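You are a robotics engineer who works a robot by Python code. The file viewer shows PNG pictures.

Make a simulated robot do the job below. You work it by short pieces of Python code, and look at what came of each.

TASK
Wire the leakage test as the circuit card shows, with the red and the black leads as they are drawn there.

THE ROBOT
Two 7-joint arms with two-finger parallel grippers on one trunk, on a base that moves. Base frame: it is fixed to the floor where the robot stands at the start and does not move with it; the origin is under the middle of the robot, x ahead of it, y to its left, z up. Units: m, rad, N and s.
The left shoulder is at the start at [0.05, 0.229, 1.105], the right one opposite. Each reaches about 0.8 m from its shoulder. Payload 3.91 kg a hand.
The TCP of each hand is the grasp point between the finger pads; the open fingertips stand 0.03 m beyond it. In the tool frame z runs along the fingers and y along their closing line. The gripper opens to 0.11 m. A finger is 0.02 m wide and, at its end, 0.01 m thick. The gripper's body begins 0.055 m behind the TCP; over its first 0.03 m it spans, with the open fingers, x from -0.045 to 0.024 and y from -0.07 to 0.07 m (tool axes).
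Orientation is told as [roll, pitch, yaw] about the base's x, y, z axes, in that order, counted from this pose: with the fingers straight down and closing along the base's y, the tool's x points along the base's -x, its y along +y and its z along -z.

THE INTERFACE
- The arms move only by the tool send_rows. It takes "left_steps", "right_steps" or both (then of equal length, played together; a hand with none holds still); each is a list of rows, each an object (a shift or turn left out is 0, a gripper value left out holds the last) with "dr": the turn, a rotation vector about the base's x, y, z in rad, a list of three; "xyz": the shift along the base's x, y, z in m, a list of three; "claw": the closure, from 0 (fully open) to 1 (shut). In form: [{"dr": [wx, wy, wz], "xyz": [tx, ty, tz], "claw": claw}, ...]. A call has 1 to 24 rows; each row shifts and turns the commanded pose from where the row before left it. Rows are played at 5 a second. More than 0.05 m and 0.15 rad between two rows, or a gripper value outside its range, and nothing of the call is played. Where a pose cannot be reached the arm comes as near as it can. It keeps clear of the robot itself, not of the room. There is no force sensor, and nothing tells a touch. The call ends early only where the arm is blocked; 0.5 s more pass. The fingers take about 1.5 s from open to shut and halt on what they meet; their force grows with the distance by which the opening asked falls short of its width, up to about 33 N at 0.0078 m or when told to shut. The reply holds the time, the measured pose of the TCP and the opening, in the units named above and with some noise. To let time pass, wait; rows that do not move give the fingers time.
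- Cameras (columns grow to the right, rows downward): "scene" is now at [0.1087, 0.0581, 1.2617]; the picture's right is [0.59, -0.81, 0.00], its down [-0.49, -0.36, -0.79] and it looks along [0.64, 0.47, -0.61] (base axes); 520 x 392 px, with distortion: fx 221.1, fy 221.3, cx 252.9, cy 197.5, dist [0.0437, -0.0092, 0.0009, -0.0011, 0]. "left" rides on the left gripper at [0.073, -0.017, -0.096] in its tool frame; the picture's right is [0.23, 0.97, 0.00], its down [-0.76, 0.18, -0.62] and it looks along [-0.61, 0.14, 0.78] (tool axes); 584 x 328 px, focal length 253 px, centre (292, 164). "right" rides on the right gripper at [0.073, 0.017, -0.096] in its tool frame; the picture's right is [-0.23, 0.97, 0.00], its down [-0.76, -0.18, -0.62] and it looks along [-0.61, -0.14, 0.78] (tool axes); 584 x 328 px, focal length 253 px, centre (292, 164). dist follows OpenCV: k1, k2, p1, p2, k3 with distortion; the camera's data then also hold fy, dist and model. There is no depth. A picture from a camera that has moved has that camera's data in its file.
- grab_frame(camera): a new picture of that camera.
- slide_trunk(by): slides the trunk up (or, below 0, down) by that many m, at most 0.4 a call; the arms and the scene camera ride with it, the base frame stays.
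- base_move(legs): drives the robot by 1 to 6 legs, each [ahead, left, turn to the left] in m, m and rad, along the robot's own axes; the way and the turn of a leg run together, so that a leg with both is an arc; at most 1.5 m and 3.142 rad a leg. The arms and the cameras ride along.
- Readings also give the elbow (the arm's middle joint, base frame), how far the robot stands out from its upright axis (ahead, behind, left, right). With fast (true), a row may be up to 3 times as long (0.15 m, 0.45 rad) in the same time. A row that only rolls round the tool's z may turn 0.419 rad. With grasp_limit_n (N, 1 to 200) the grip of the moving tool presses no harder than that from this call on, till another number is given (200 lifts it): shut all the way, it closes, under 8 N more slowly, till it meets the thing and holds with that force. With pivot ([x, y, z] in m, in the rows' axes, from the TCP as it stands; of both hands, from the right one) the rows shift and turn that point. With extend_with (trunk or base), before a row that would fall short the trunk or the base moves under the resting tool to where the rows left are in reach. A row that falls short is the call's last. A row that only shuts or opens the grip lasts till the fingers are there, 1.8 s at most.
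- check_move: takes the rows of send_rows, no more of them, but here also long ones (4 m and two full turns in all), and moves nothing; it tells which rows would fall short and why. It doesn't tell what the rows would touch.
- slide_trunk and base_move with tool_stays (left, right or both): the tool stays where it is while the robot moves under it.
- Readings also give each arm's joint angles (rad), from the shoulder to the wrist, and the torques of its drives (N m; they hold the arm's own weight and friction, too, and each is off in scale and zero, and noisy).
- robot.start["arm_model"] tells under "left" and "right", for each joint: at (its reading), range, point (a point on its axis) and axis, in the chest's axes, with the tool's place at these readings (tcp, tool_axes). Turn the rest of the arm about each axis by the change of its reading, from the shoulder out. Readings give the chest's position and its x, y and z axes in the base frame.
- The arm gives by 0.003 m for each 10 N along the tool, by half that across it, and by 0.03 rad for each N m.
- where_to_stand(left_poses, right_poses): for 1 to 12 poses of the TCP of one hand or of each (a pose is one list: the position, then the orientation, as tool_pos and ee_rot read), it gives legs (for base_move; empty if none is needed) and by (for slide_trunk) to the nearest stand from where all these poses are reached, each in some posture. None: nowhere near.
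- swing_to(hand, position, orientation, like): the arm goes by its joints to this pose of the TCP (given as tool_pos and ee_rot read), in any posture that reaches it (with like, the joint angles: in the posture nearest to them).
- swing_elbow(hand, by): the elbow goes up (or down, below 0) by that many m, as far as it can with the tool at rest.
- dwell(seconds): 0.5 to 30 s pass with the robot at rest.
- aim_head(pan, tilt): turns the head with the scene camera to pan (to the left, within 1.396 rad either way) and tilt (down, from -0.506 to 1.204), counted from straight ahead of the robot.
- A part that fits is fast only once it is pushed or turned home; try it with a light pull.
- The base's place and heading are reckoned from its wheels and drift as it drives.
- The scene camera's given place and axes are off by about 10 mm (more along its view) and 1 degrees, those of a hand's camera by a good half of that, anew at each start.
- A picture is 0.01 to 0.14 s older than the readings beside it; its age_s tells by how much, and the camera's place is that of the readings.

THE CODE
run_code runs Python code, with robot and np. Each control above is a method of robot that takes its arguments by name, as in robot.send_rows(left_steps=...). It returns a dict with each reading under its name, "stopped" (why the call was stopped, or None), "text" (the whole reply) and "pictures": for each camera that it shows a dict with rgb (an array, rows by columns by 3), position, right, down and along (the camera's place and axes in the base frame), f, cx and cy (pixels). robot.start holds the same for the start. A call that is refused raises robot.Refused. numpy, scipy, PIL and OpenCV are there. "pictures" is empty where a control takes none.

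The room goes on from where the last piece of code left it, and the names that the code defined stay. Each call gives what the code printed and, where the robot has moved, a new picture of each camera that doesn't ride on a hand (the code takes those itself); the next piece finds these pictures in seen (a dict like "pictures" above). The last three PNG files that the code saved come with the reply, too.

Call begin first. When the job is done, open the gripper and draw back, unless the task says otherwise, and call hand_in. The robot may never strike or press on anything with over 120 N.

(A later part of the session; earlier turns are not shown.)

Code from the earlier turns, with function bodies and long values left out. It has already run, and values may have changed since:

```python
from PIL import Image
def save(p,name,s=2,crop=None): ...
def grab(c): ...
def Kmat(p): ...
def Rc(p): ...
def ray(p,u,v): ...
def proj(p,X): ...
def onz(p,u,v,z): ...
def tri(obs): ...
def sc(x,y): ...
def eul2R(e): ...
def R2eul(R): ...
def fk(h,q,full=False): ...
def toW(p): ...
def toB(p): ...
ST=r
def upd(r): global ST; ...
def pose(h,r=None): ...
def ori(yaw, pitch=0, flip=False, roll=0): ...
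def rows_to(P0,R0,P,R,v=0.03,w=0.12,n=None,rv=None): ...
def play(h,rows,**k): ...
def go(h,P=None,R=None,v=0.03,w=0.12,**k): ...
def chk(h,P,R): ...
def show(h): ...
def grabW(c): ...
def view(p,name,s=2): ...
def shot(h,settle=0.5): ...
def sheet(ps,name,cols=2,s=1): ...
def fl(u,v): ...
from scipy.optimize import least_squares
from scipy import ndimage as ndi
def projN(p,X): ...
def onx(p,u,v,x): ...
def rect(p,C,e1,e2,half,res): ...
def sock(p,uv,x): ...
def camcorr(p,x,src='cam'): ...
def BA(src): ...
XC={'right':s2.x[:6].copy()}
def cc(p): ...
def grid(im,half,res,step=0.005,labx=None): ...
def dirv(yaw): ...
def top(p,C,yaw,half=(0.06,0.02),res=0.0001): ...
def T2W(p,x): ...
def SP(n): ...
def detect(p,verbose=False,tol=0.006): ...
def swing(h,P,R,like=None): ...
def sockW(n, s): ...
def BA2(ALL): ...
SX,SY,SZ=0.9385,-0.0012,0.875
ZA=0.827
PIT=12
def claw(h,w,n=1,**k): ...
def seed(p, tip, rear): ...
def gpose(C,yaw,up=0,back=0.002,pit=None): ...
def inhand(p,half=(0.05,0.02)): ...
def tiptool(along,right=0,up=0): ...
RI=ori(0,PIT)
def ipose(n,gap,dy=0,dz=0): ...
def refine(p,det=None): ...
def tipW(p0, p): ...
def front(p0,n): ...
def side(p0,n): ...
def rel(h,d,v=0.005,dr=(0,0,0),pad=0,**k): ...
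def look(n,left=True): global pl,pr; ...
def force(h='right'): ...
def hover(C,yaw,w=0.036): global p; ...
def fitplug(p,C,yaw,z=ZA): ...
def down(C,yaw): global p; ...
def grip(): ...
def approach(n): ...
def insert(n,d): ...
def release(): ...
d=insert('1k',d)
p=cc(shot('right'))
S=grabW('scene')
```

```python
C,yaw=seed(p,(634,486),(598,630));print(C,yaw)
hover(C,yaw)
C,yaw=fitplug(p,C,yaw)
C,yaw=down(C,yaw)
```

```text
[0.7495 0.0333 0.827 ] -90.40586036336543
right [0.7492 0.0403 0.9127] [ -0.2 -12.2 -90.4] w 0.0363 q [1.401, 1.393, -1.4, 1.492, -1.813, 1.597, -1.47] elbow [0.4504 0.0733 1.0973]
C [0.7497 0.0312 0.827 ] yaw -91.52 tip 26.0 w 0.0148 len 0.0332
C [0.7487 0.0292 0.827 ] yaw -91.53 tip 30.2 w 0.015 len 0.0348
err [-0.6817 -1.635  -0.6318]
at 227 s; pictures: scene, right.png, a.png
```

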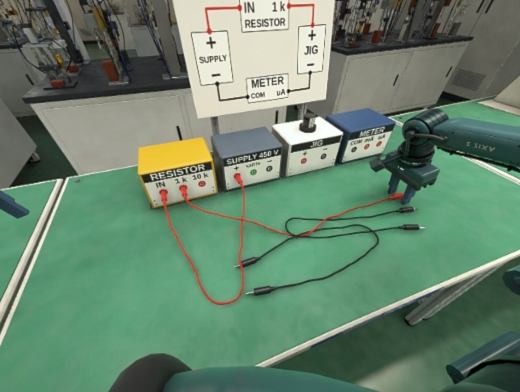

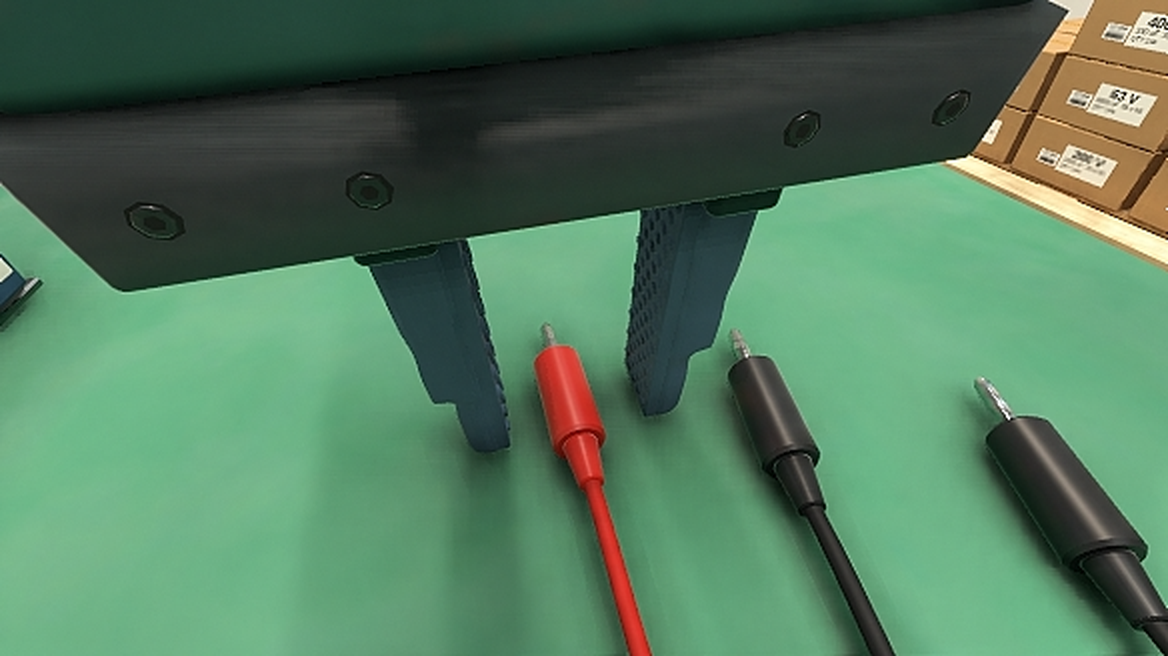

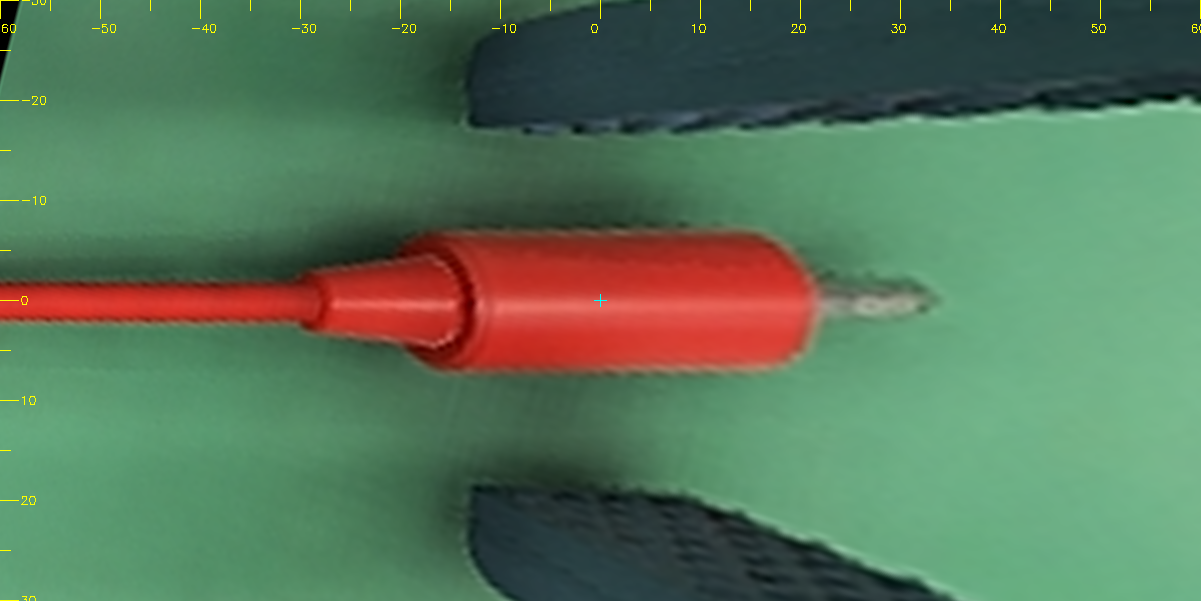

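```python
rel('right',-0.0012*dirv(yaw))
grip()
print(chk('right',ipose('J+',-0.025),RI))
```

```text
right [0.7471 0.0388 0.8995] [  0.  -12.4 -91.4] w 0.0117 q [1.368, 1.4, -1.403, 1.492, -1.817, 1.564, -1.447] elbow [0.4442 0.073  1.0969]
every row is in reach
at 232 s; pictures: scene, right.png, a.png
```

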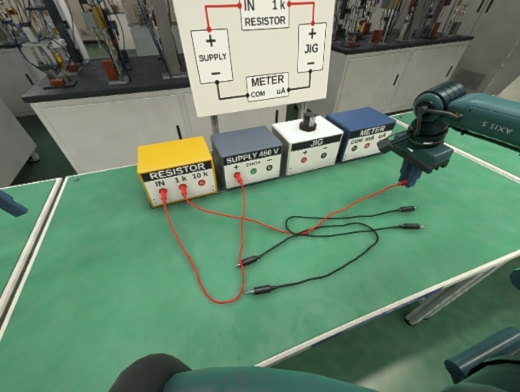

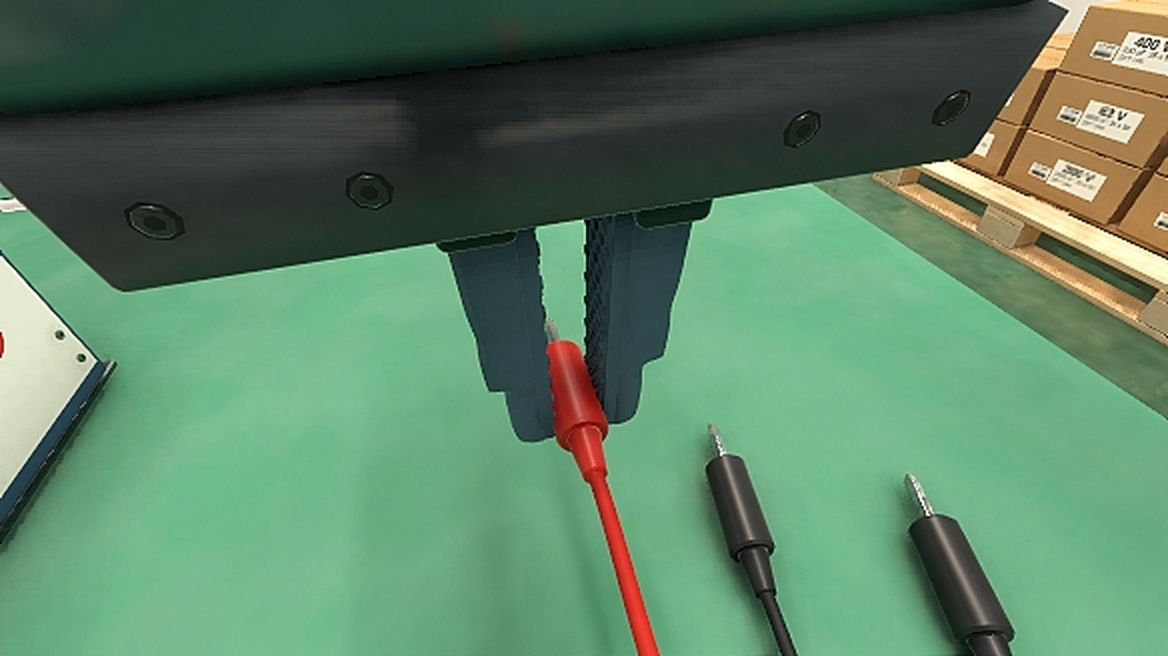

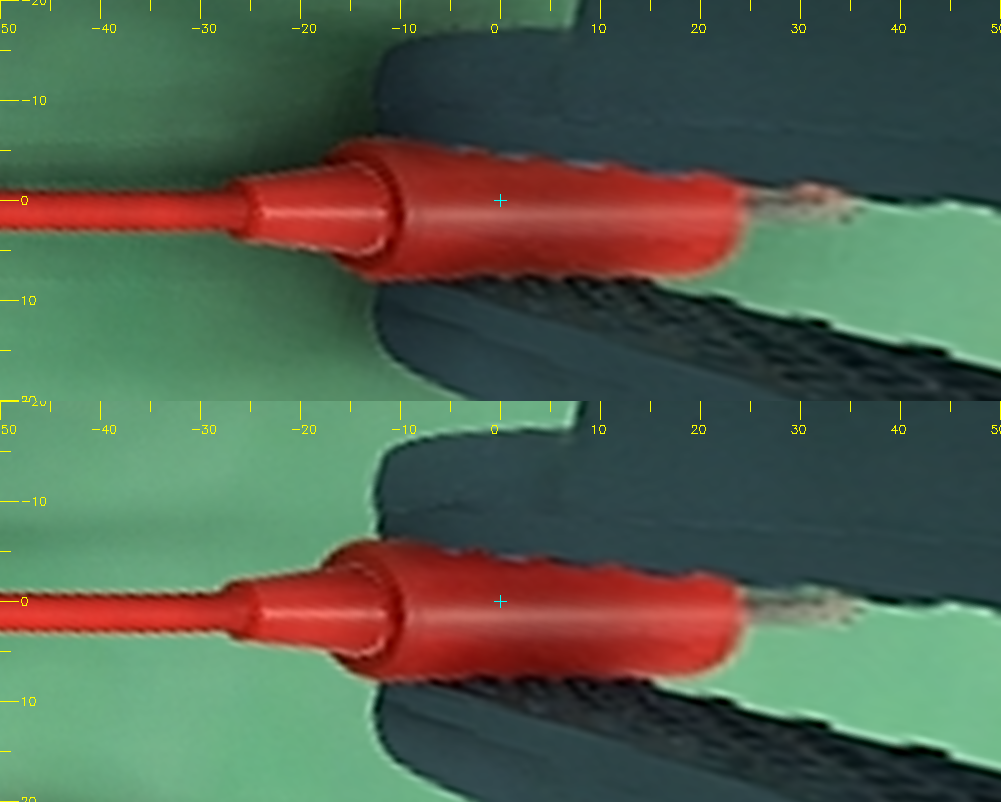

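```python
TIP=tiptool(0.0361,0.0005)
go('right',[0.80,0.17,0.91],ori(-40,PIT),v=0.02,w=0.08)
d=approach('J+')
```

```text
J+ ['S-', 'J-', 'COM', 'mA'] tip-socket mm [-14.8845  -0.3714   1.783 ]
J+ ['S-', 'J-', 'COM', 'mA'] tip-socket mm [-1.5762  0.795   0.1319]
J+ ['S-', 'J-', 'COM', 'mA'] tip-socket mm [-2.9531 -0.3654  1.1194]
J+ ['S-', 'J-', 'COM', 'mA'] tip-socket mm [-2.9346 -0.3674  0.0323]
right [0.8948 0.2291 0.9009] [  0.1 -12.3  -0.1] w 0.0117 q [1.396, 0.949, -1.377, 1.353, -1.765, 1.401, -2.74] elbow [0.5705 0.132  1.0809]
1.2
at 242 s; pictures: scene, a.png, right.png
```

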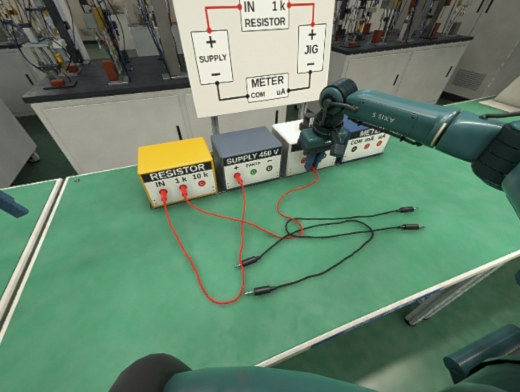

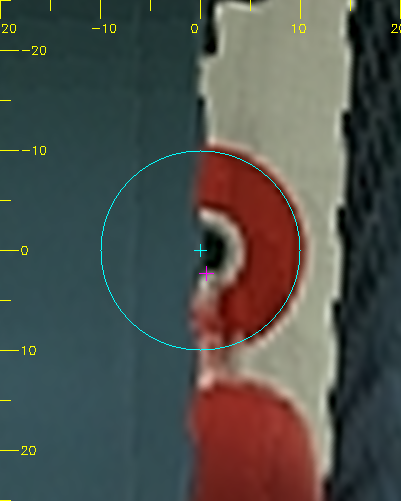

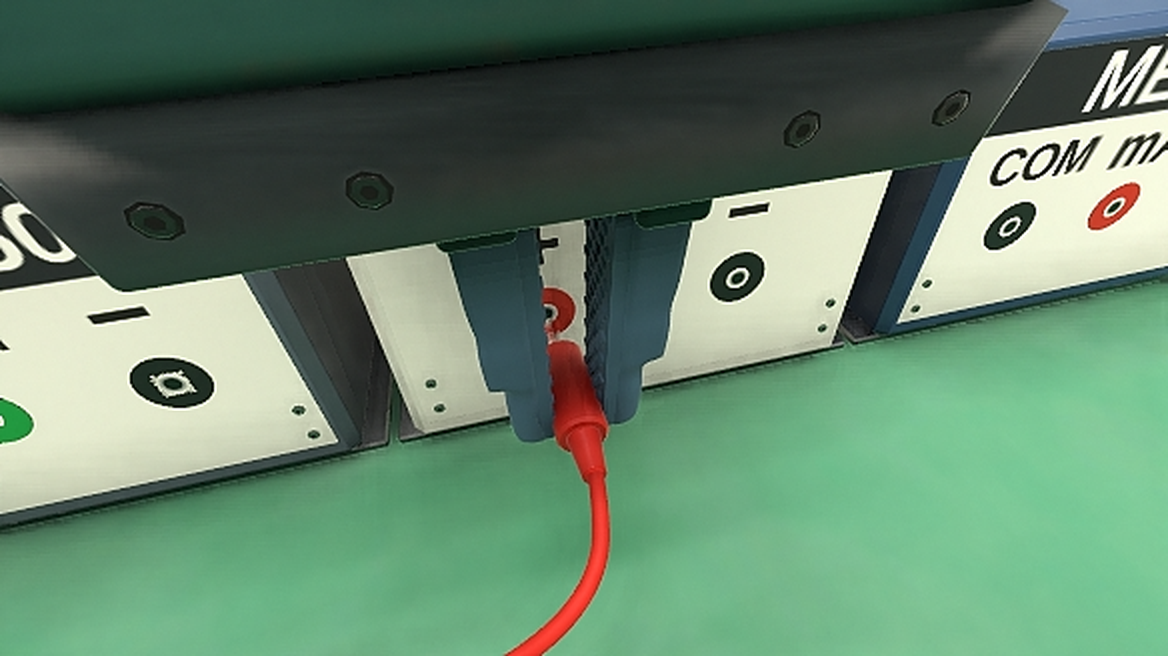

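```python
d=insert('J+',d)
```

```text
J+ ['S-', 'J-', 'COM', 'mA'] tip-socket mm [5.7973 0.2054 0.0903]
   F 3.2
J+ ['S-', 'J-', 'COM'] tip-socket mm [12.3698  0.1965  0.0756]
   F 5.2
J+ ['S-', 'J-', 'COM'] tip-socket mm [17.194   0.1989  0.0019]
   F 9.8
J+ ['S-', 'J-', 'COM'] tip-socket mm [18.9162  0.1154 -0.0156]
   F 12.4
J+ ['S-', 'J-', 'COM'] tip-socket mm [18.9811  0.1544 -0.1092]
   F 17.6
J+ ['S-', 'J-', 'COM'] tip-socket mm [18.9661  0.0818 -0.0904]
   F 19.8
J+ ['S-', 'J-', 'COM'] tip-socket mm [18.9795  0.1184 -0.1354]
   F 24.3
at 252 s; pictures: scene, a.png, b.png
```

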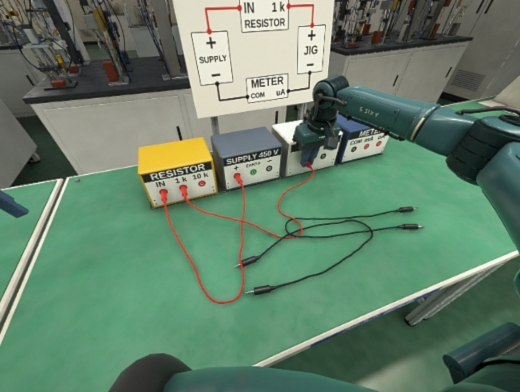

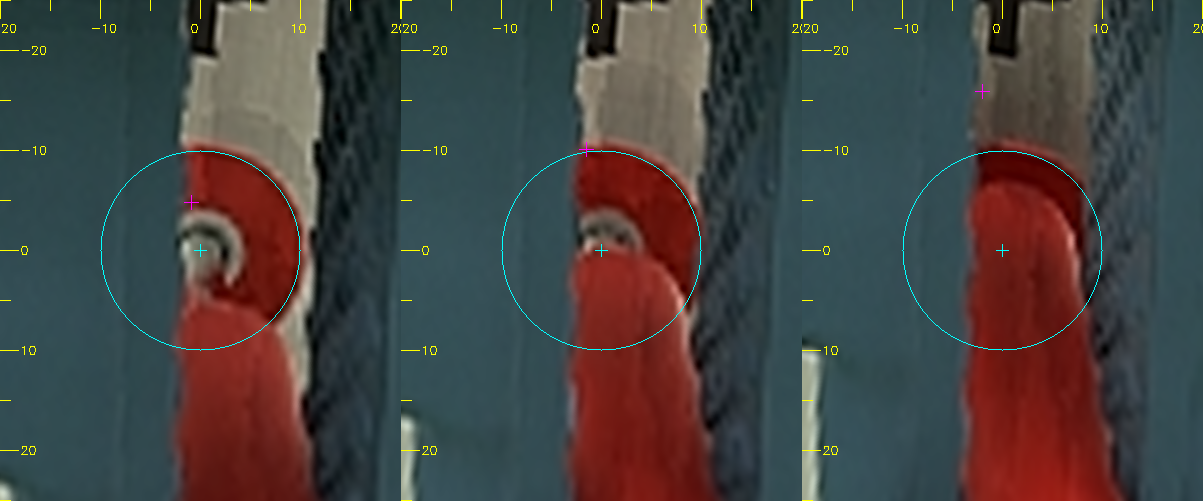

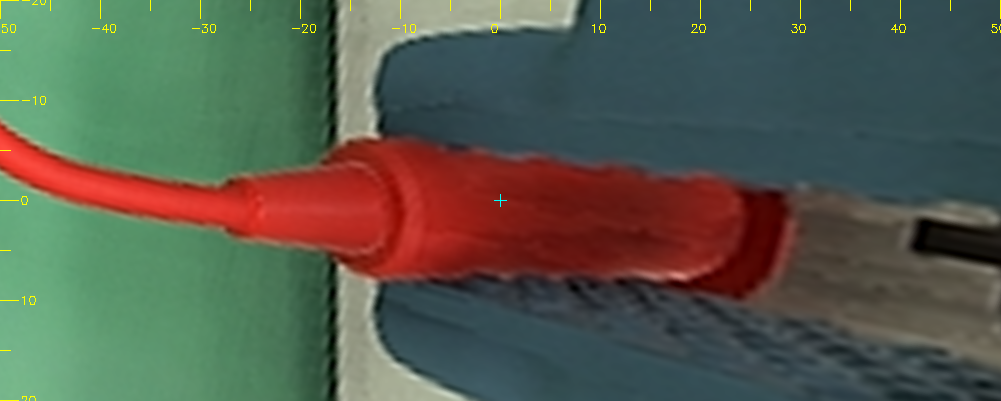

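```python
release()
go('right',[0.76,0.25,0.99],ori(-60,PIT))
go('right',[0.72,0.22,0.95],ori(-90,0))
p=cc(shot('right'))
Image.fromarray(grid(rect(p,[0.72,0.25,0.823],[0,-1,0],[-1,0,0],(0.16,0.14),0.0003)[0],(0.16,0.14),0.0003,0.02)).save('a.png')
go('right',[0.74,0.30,1.0],ori(-60,PIT))
r=upd(robot.base_move(legs=[[0.0,-0.25,0]]));print(r['robot x, y, heading'],toW(ST['chest position']))
upd(robot.aim_head(pan=0,tilt=0.72))
```

```text
[0.1808, 0.4478, 0.365] [0.3277 0.3578 1.1143]
at 267 s; pictures: scene, b.png, a.png
```

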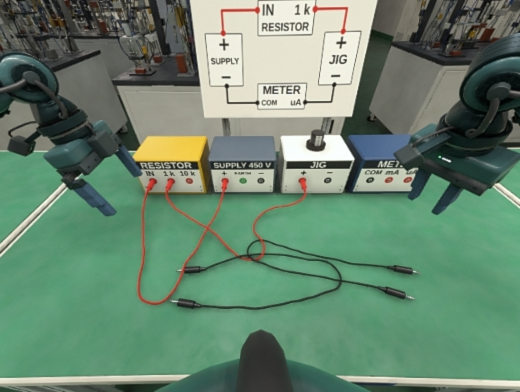

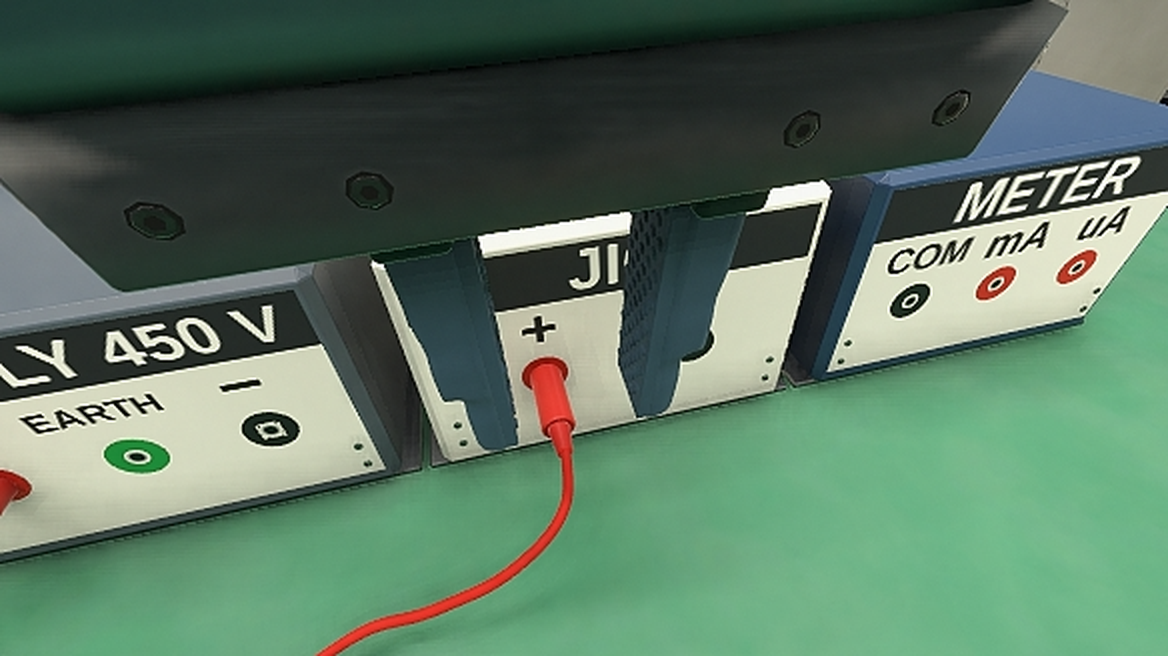

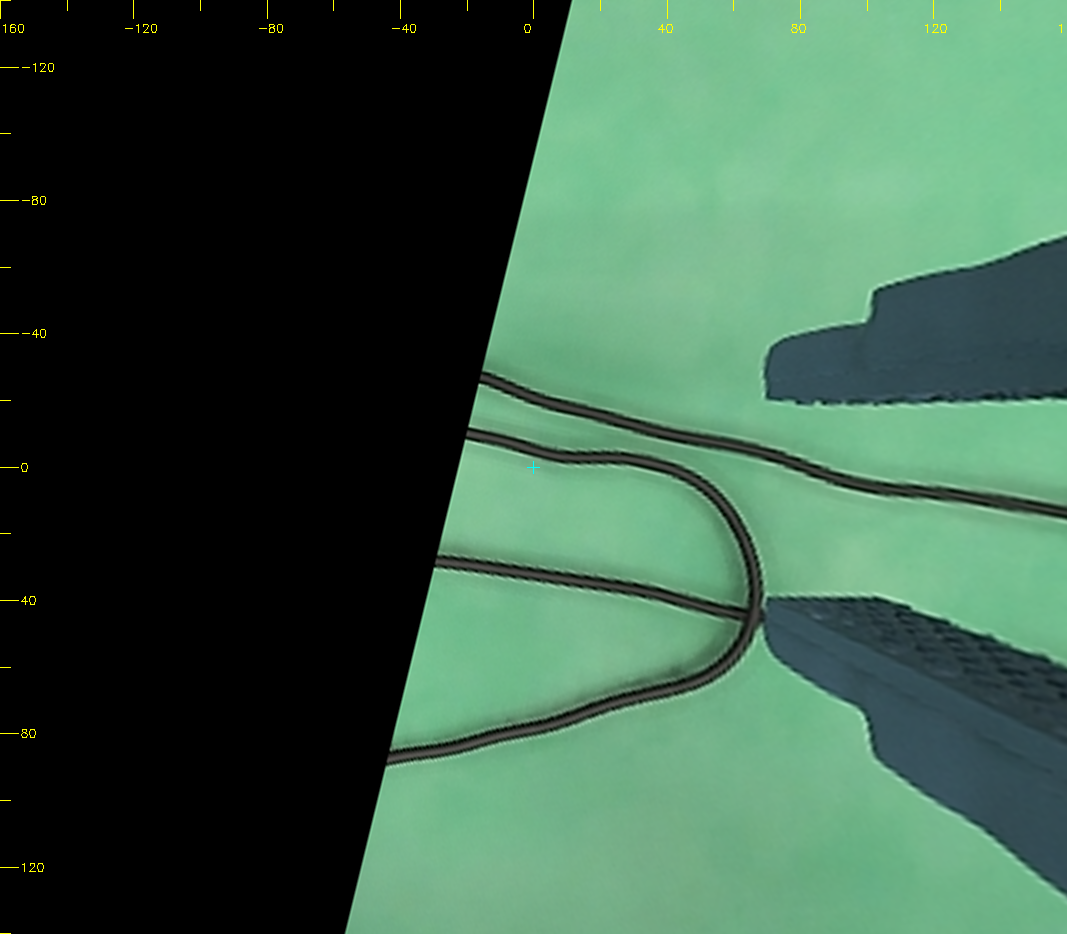

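```python
go('left',[0.68,0.80,1.06],ori(-92,15))
V3=[]
for P,R in [([0.84,0.02,0.95],ori(0,15)),([0.82,0.10,0.95],ori(20,20)),([0.85,0.15,0.95],ori(-30,12)),([0.83,0.33,0.96],ori(-10,20))]:
    go('right',P,R); p=shot('right'); p['det']=detect(cc(p),False,0.014); V3.append(p); print(list(p['det']))
def reloc(Vs):
    n=len(Vs)
    def f(x):
        o=[]
        for p,e in zip(Vs,x[4:].reshape(n,6)):
            c=camcorr(p,XC[p['h']]+e,'tcp')
            for k,uv in p['det'].items(): o+=list((projN(c,sockW(k,x[:4]))-uv)/0.15)
        return np.r_[o,(x[4:].reshape(n,6)/([0.0006]*3+[0.0015]*3)).ravel()]
    s=least_squares(f,np.r_[SX,SY,SZ,0,np.zeros(6*n)],x_scale=0.002);print(s.x[:4],np.sqrt(np.mean(s.fun**2)));return s.x[:4]
st=reloc(V3)
go('right',[0.74,0.37,0.93],ori(-90,0))
p=cc(shot('right'))
Image.fromarray(grid(rect(p,[0.73,0.32,0.823],[0,-1,0],[-1,0,0],(0.12,0.09),0.0002)[0],(0.12,0.09),0.0002,0.02)).save('a.png')
```

```text
['J-', 'mA']
['SE', 'S-', 'mA', 'uA']
['COM']
['SE', 'J-', 'COM', 'mA', 'uA']
[0.9406 0.002  0.8746 0.003 ] 0.5359601067924745
at 281 s; pictures: scene, a.png
```

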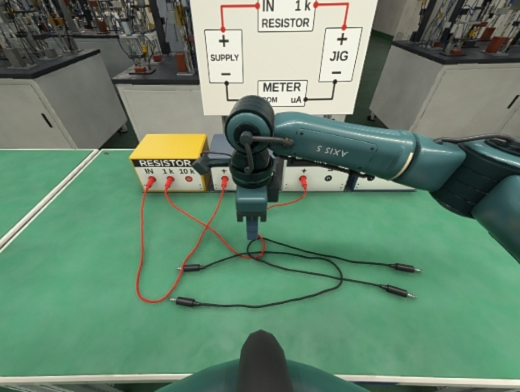

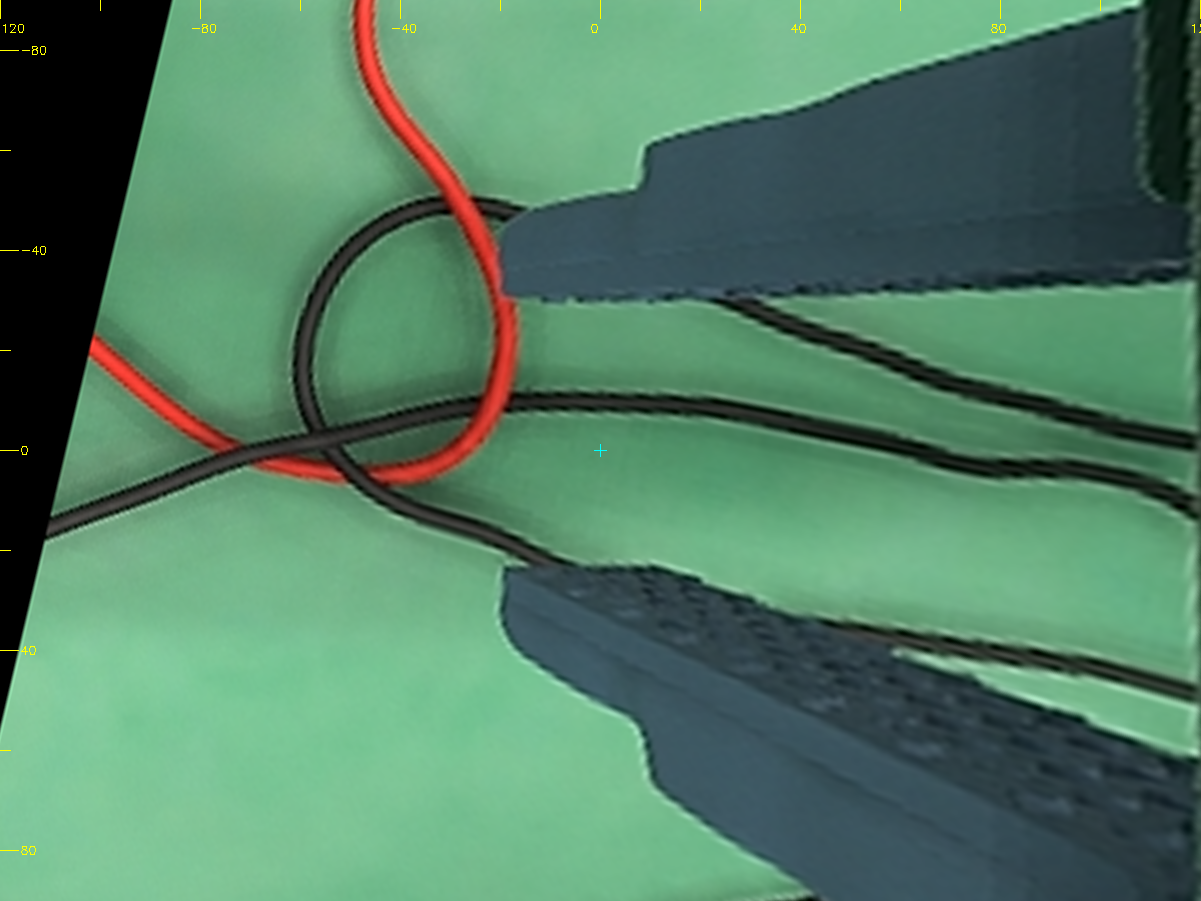

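```python
SX,SY,SZ=st[0],st[1],0.875
def SP(n): return sockW(n,[st[0],st[1],0.8749,st[3]])
S=grabW('scene')
for uv in [(405,268),(399,293),(191,268),(185,302)]: print(onz(S,*uv,ZA))
go('right',[0.70,0.07,0.94],ori(-97,PIT))
p=cc(shot('right'));view(p,'right.png');show('right')
```

```text
[0.7173 0.0373 0.827 ]
[0.6627 0.0764 0.827 ]
[0.7107 0.4949 0.827 ]
[0.6397 0.4901 0.827 ]
right [0.6996 0.0686 0.9419] [ -0.1 -12.1 -97. ] w 0.0316 q [1.56, 1.119, -1.491, 2.147, -1.623, 1.826, -0.428] elbow [ 0.5361 -0.1415  1.1099]
at 284 s; pictures: scene, right.png
```

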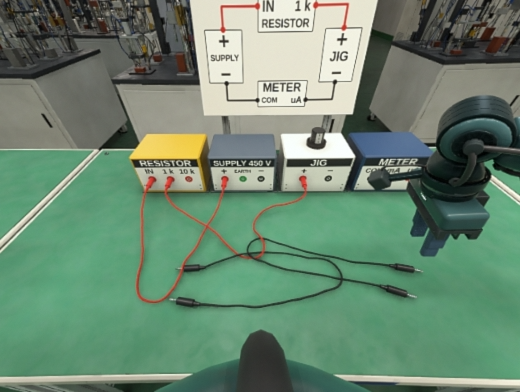

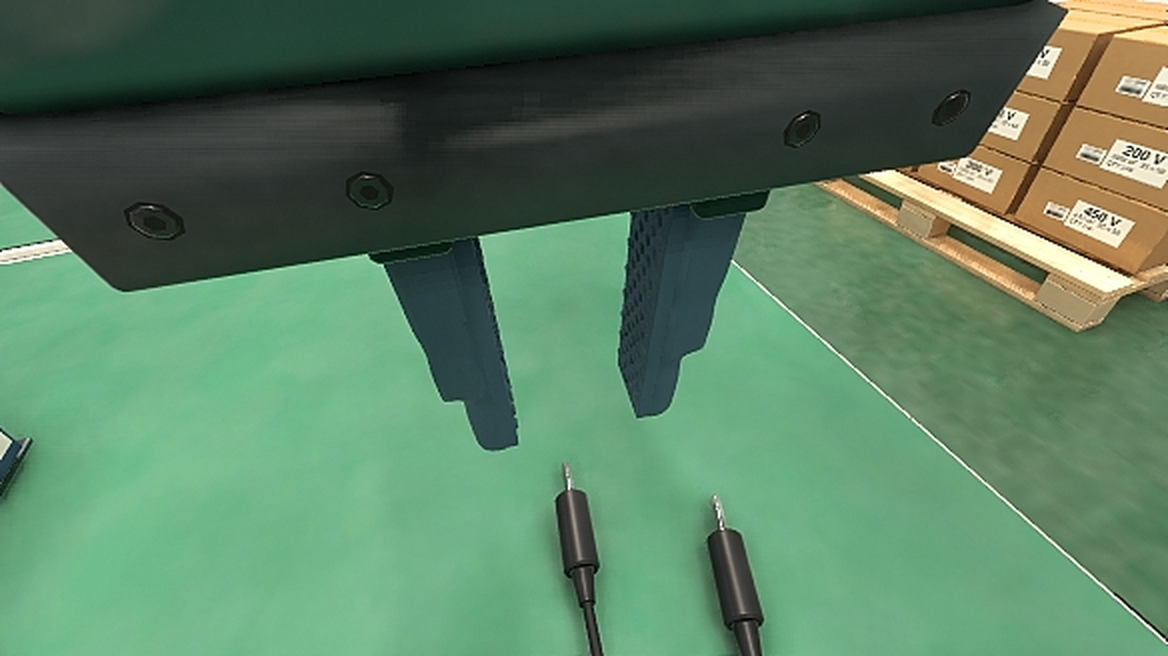

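```python
CK2,yK2=seed(p,(715,494),(752,650))
C,yaw=seed(p,(566,462),(588,603));print(C,yaw,CK2,yK2)
hover(C,yaw)
C,yaw=fitplug(p,C,yaw)
C,yaw=down(C,yaw)
```

```text
[0.7009 0.0545 0.827 ] -101.42456852966181 [0.6521 0.0924 0.827 ] -109.65955045197481
right [0.7    0.0604 0.9114] [  -0.1  -12.2 -101.5] w 0.0356 q [1.496, 1.131, -1.522, 2.128, -1.682, 1.77, -0.372] elbow [ 0.5345 -0.1395  1.0975]
C [0.6999 0.0511 0.827 ] yaw -100.86 tip 23.4 w 0.0096 len 0.03
Traceback (most recent call last):
  File "code55", line 5, in <module>
    C,yaw=fitplug(p,C,yaw)
          ~~~~~~~^^^^^^^^^
  File "code38", line 19, in fitplug
    assert 0.012<np.median(wd[body])<0.018 and 0.027<a[i1]-a[i0]<0.039
           ^^^^^^^^^^^^^^^^^^^^^^^^^^^^^^^^^^^^^^^^^^^^^^^^^^^^^^^^^^^
AssertionError
at 286 s; pictures: scene, right.png
```

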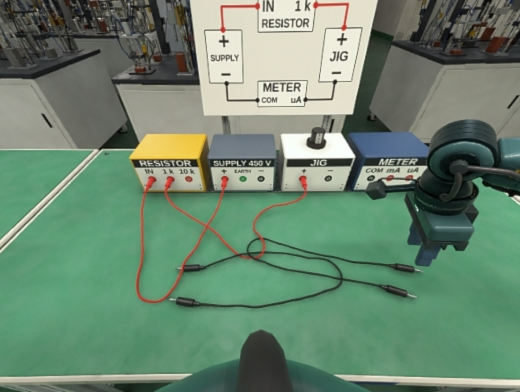

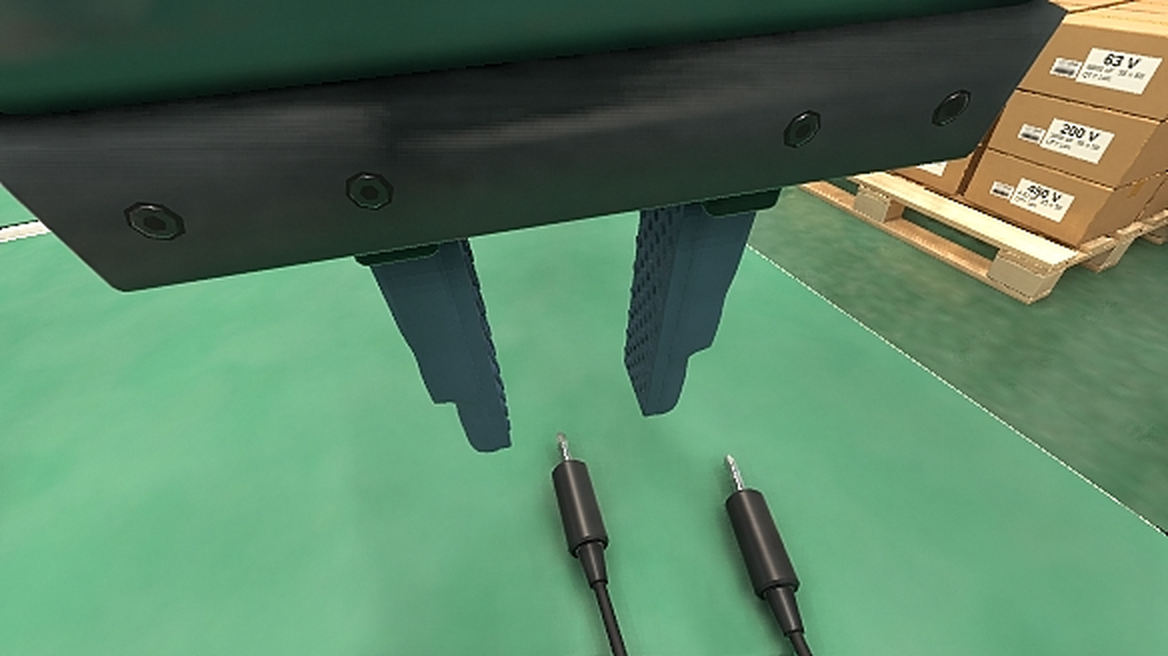

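```python
def fitplug(p,C,yaw,z=ZA):
    C=np.array([C[0],C[1],z])
    for it in range(4):
        im,X=rect(p,C,dirv(yaw),dirv(yaw-90),(0.04,0.013),0.0002)
        f=im.astype(float)+1;g=f[...,1]-f[...,0]
        m=ndi.binary_fill_holes((g<22)&(f.sum(2)>6));lb,n=ndi.label(m)
        a=(np.arange(m.shape[1])*0.0002-0.04);b=np.arange(m.shape[0])*0.0002-0.013
        k=lb[65,200]; assert k>0,'seed off plug'
        m=lb==k
        wd=m.sum(0)*0.0002;mid=(m*b[:,None]).sum(0)/np.maximum(m.sum(0),1)
        body=wd>0.9*np.percentile(wd,75);i0,i1=np.where(body)[0][[0,-1]]
        sel=np.zeros_like(body);sel[i0+10:i1-10]=True
        tip=a[np.where(wd>0.001)[0][-1]]
        sel|=(a>tip-0.009)&(a<tip-0.003)&(wd<0.006)
        k,c=np.polyfit(a[sel],mid[sel],1);a0=(a[i0]+a[i1])/2
        C=C+dirv(yaw)*a0+dirv(yaw-90)*(k*a0+c);yaw-=np.degrees(np.arctan(k))
    print('C',C,'yaw',round(yaw,2),'tip',round((tip-a0)*1000,1),'w',round(np.median(wd[body]),4),'len',round(a[i1]-a[i0],4))
    assert 0.012<np.median(wd[body])<0.018 and 0.027<a[i1]-a[i0]<0.039
    return C,yaw
C,yaw=fitplug(p,C,yaw)
Image.fromarray(top(p,C,yaw)).save('b.png')
C,yaw=down(C,yaw)
```

```text
C [0.7009 0.0529 0.827 ] yaw -101.47 tip 32.9 w 0.0134 len 0.0326
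C [0.7004 0.0556 0.827 ] yaw -101.51 tip 32.7 w 0.0136 len 0.033
err [0.4534 0.3835 0.0682]
at 289 s; pictures: scene, b.png, right.png, a.png
```

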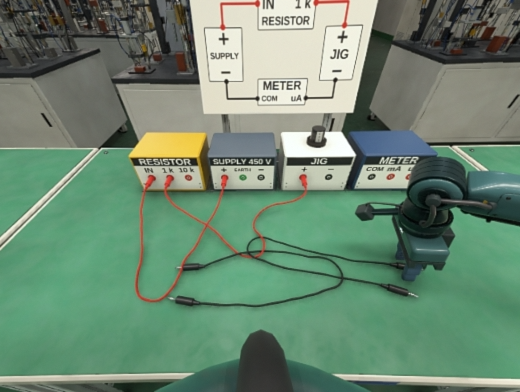

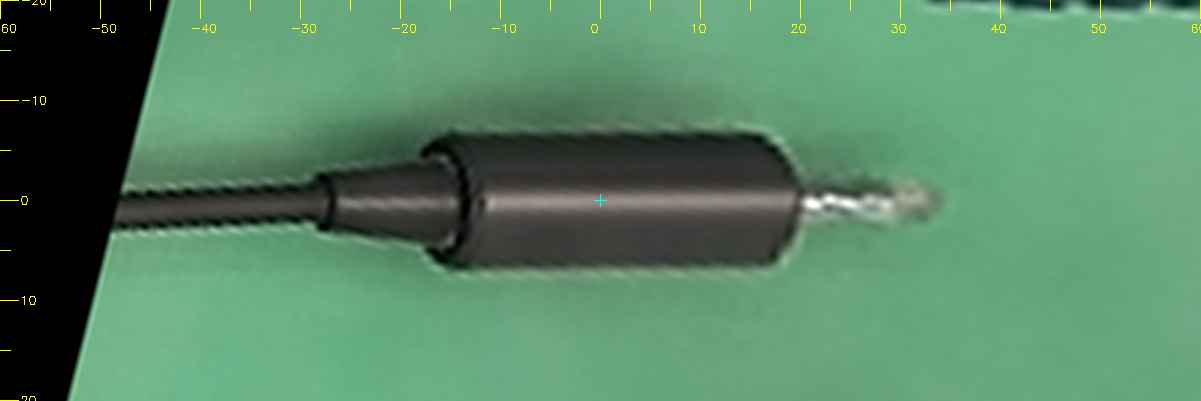

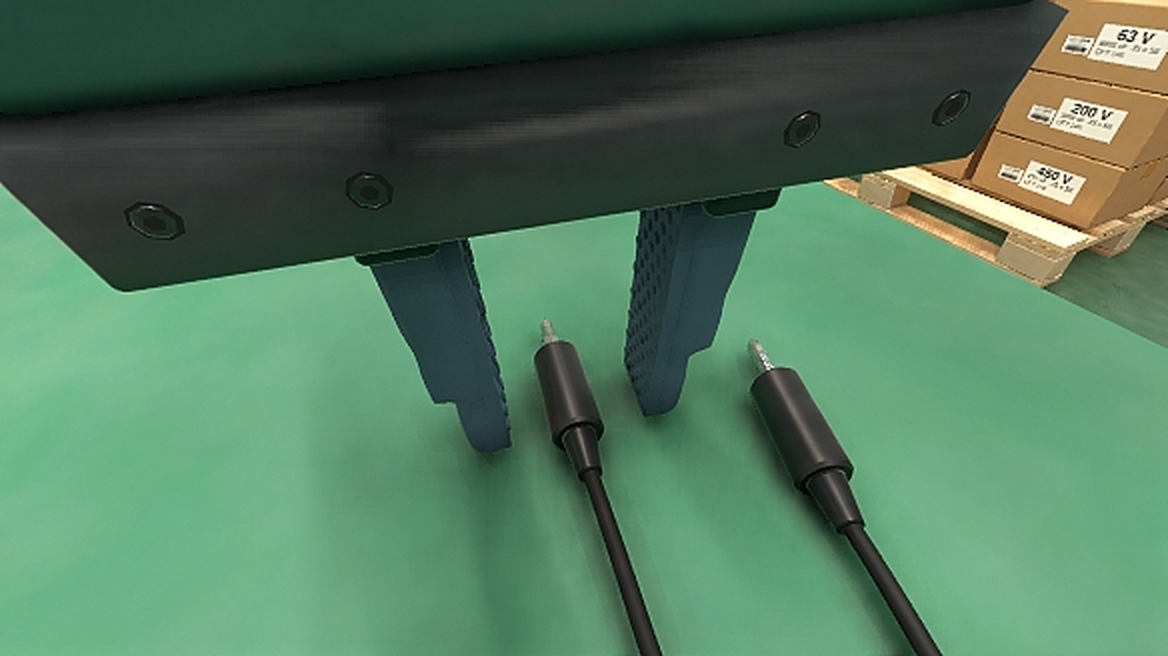

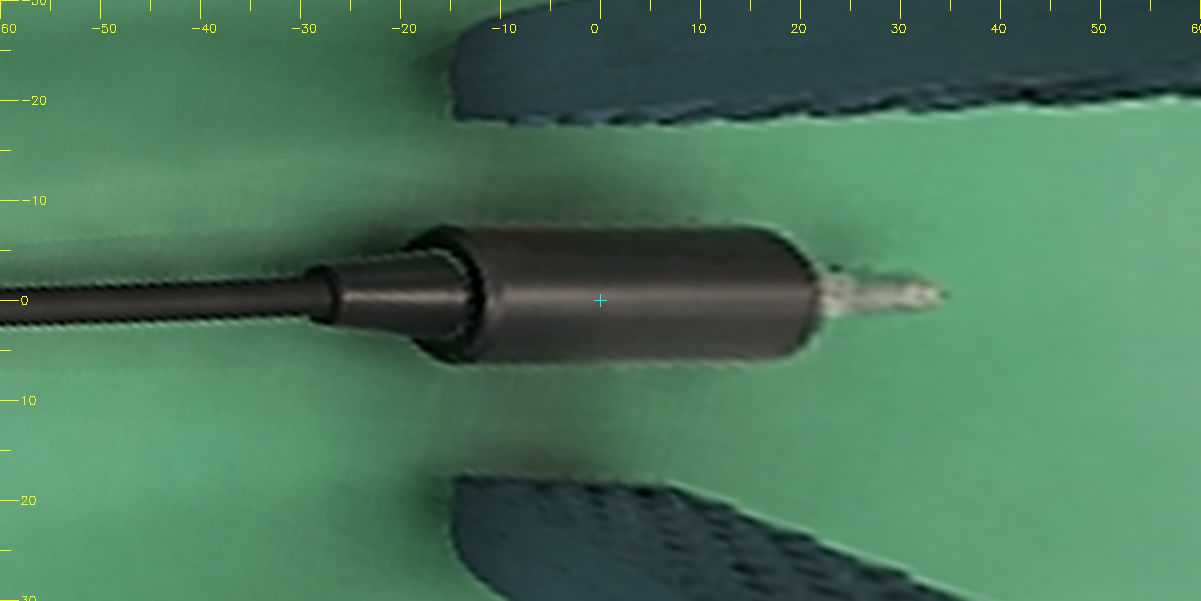

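```python
grip()
```

```text
right [0.7015 0.0626 0.902 ] [  -0.2  -12.1 -101.6] w 0.0116 q [1.525, 1.127, -1.569, 2.122, -1.682, 1.747, -0.37] elbow [ 0.5352 -0.1407  1.0932]
at 293 s; pictures: scene, right.png, a.png
```

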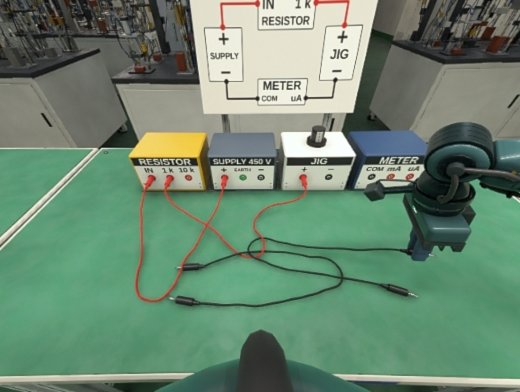

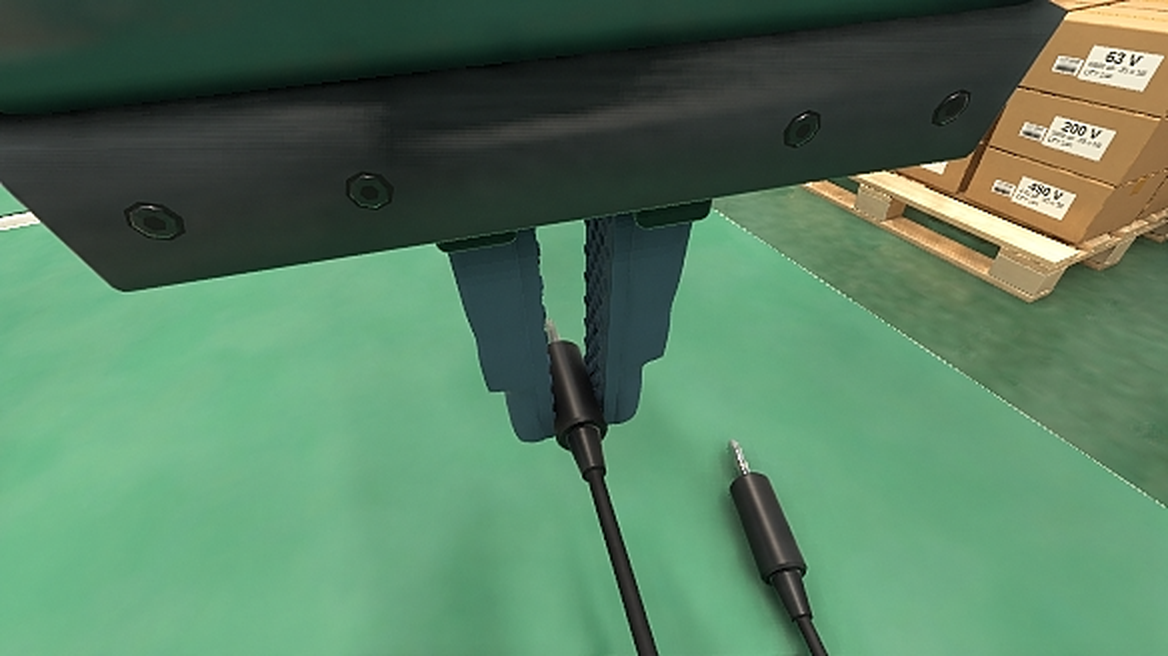

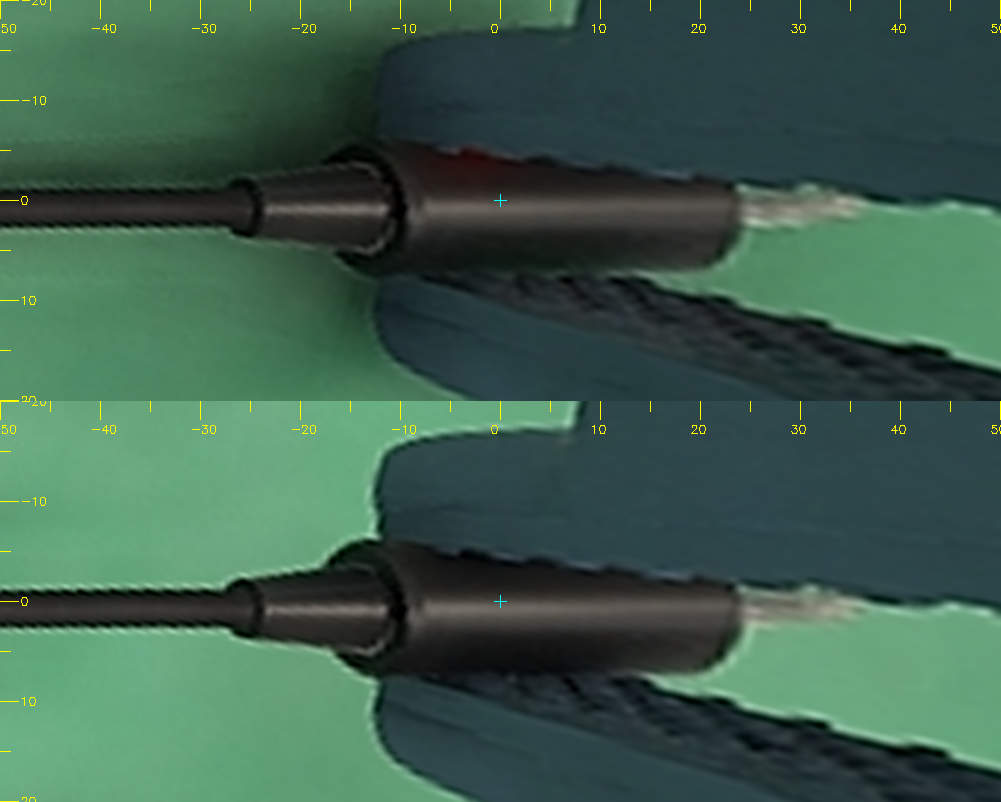

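```python
TIP=tiptool(0.0358,0.0005)
go('right',[0.78,0.13,0.91],ori(-45,PIT),v=0.02,w=0.08)
d=approach('J-')
```

```text
J- ['COM', 'mA', 'uA'] tip-socket mm [-13.2838  -0.2157  -0.1287]
J- ['COM', 'mA', 'uA'] tip-socket mm [-3.4238 -0.5672  0.674 ]
J- ['COM', 'mA', 'uA'] tip-socket mm [-2.7887  0.8158  0.8888]
J- ['COM', 'mA', 'uA'] tip-socket mm [-2.6359  0.5287 -0.3523]
J- ['COM', 'mA', 'uA'] tip-socket mm [-3.698   0.5267  0.6267]
right [0.8951 0.1636 0.9002] [  0.  -12.3  -0.2] w 0.0116 q [1.52, 0.663, -1.555, 1.475, -1.766, 1.407, -2.302] elbow [ 0.6384 -0.0471  1.0914]
1.2
at 305 s; pictures: scene, a.png, right.png
```

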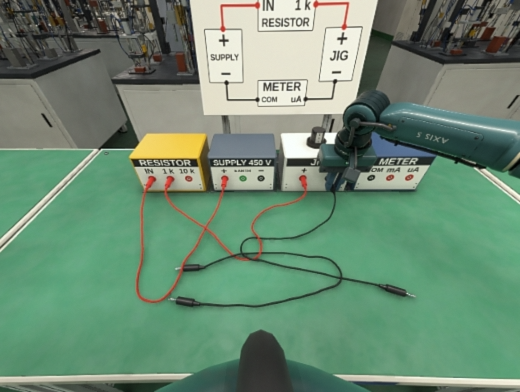

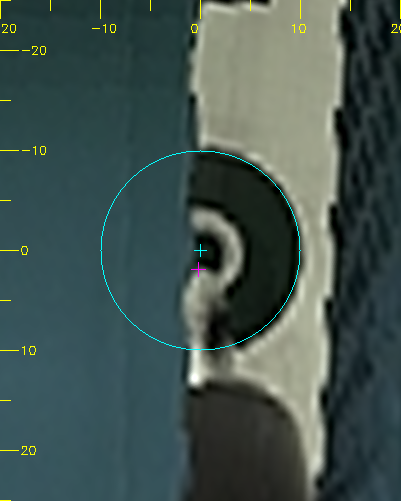

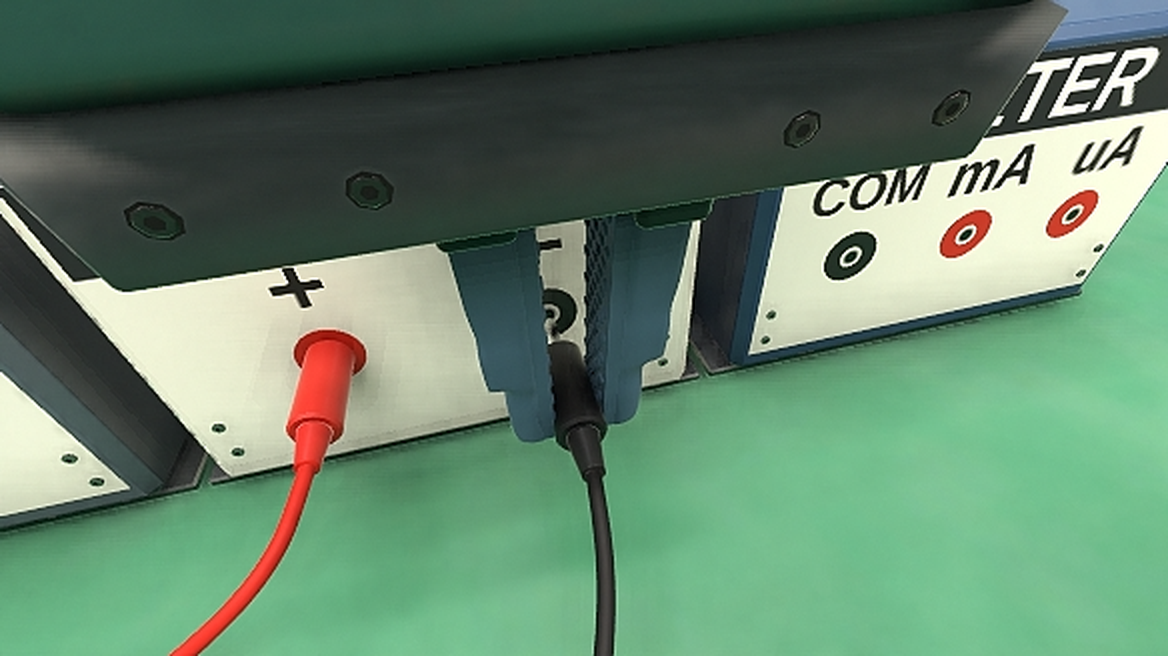

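```python
rel('right',[0.001,-0.0003,-0.0002]);d=d+[0.001,0,0]
d=insert('J-',d)
```

```text
J- ['COM', 'mA', 'uA'] tip-socket mm [5.2024 0.4547 1.0429]
   F 5.1
J- ['COM', 'mA', 'uA'] tip-socket mm [11.4569  0.4313  1.2449]
   F 8.2
J- ['COM', 'mA', 'uA'] tip-socket mm [17.3418  0.4345  1.0248]
   F 14.3
J- ['COM', 'mA', 'uA'] tip-socket mm [17.6865  0.2715  0.8495]
   F 18.5
J- ['COM', 'mA', 'uA'] tip-socket mm [17.4894  0.423   0.9058]
   F 23.7
at 313 s; pictures: scene, a.png, b.png
```

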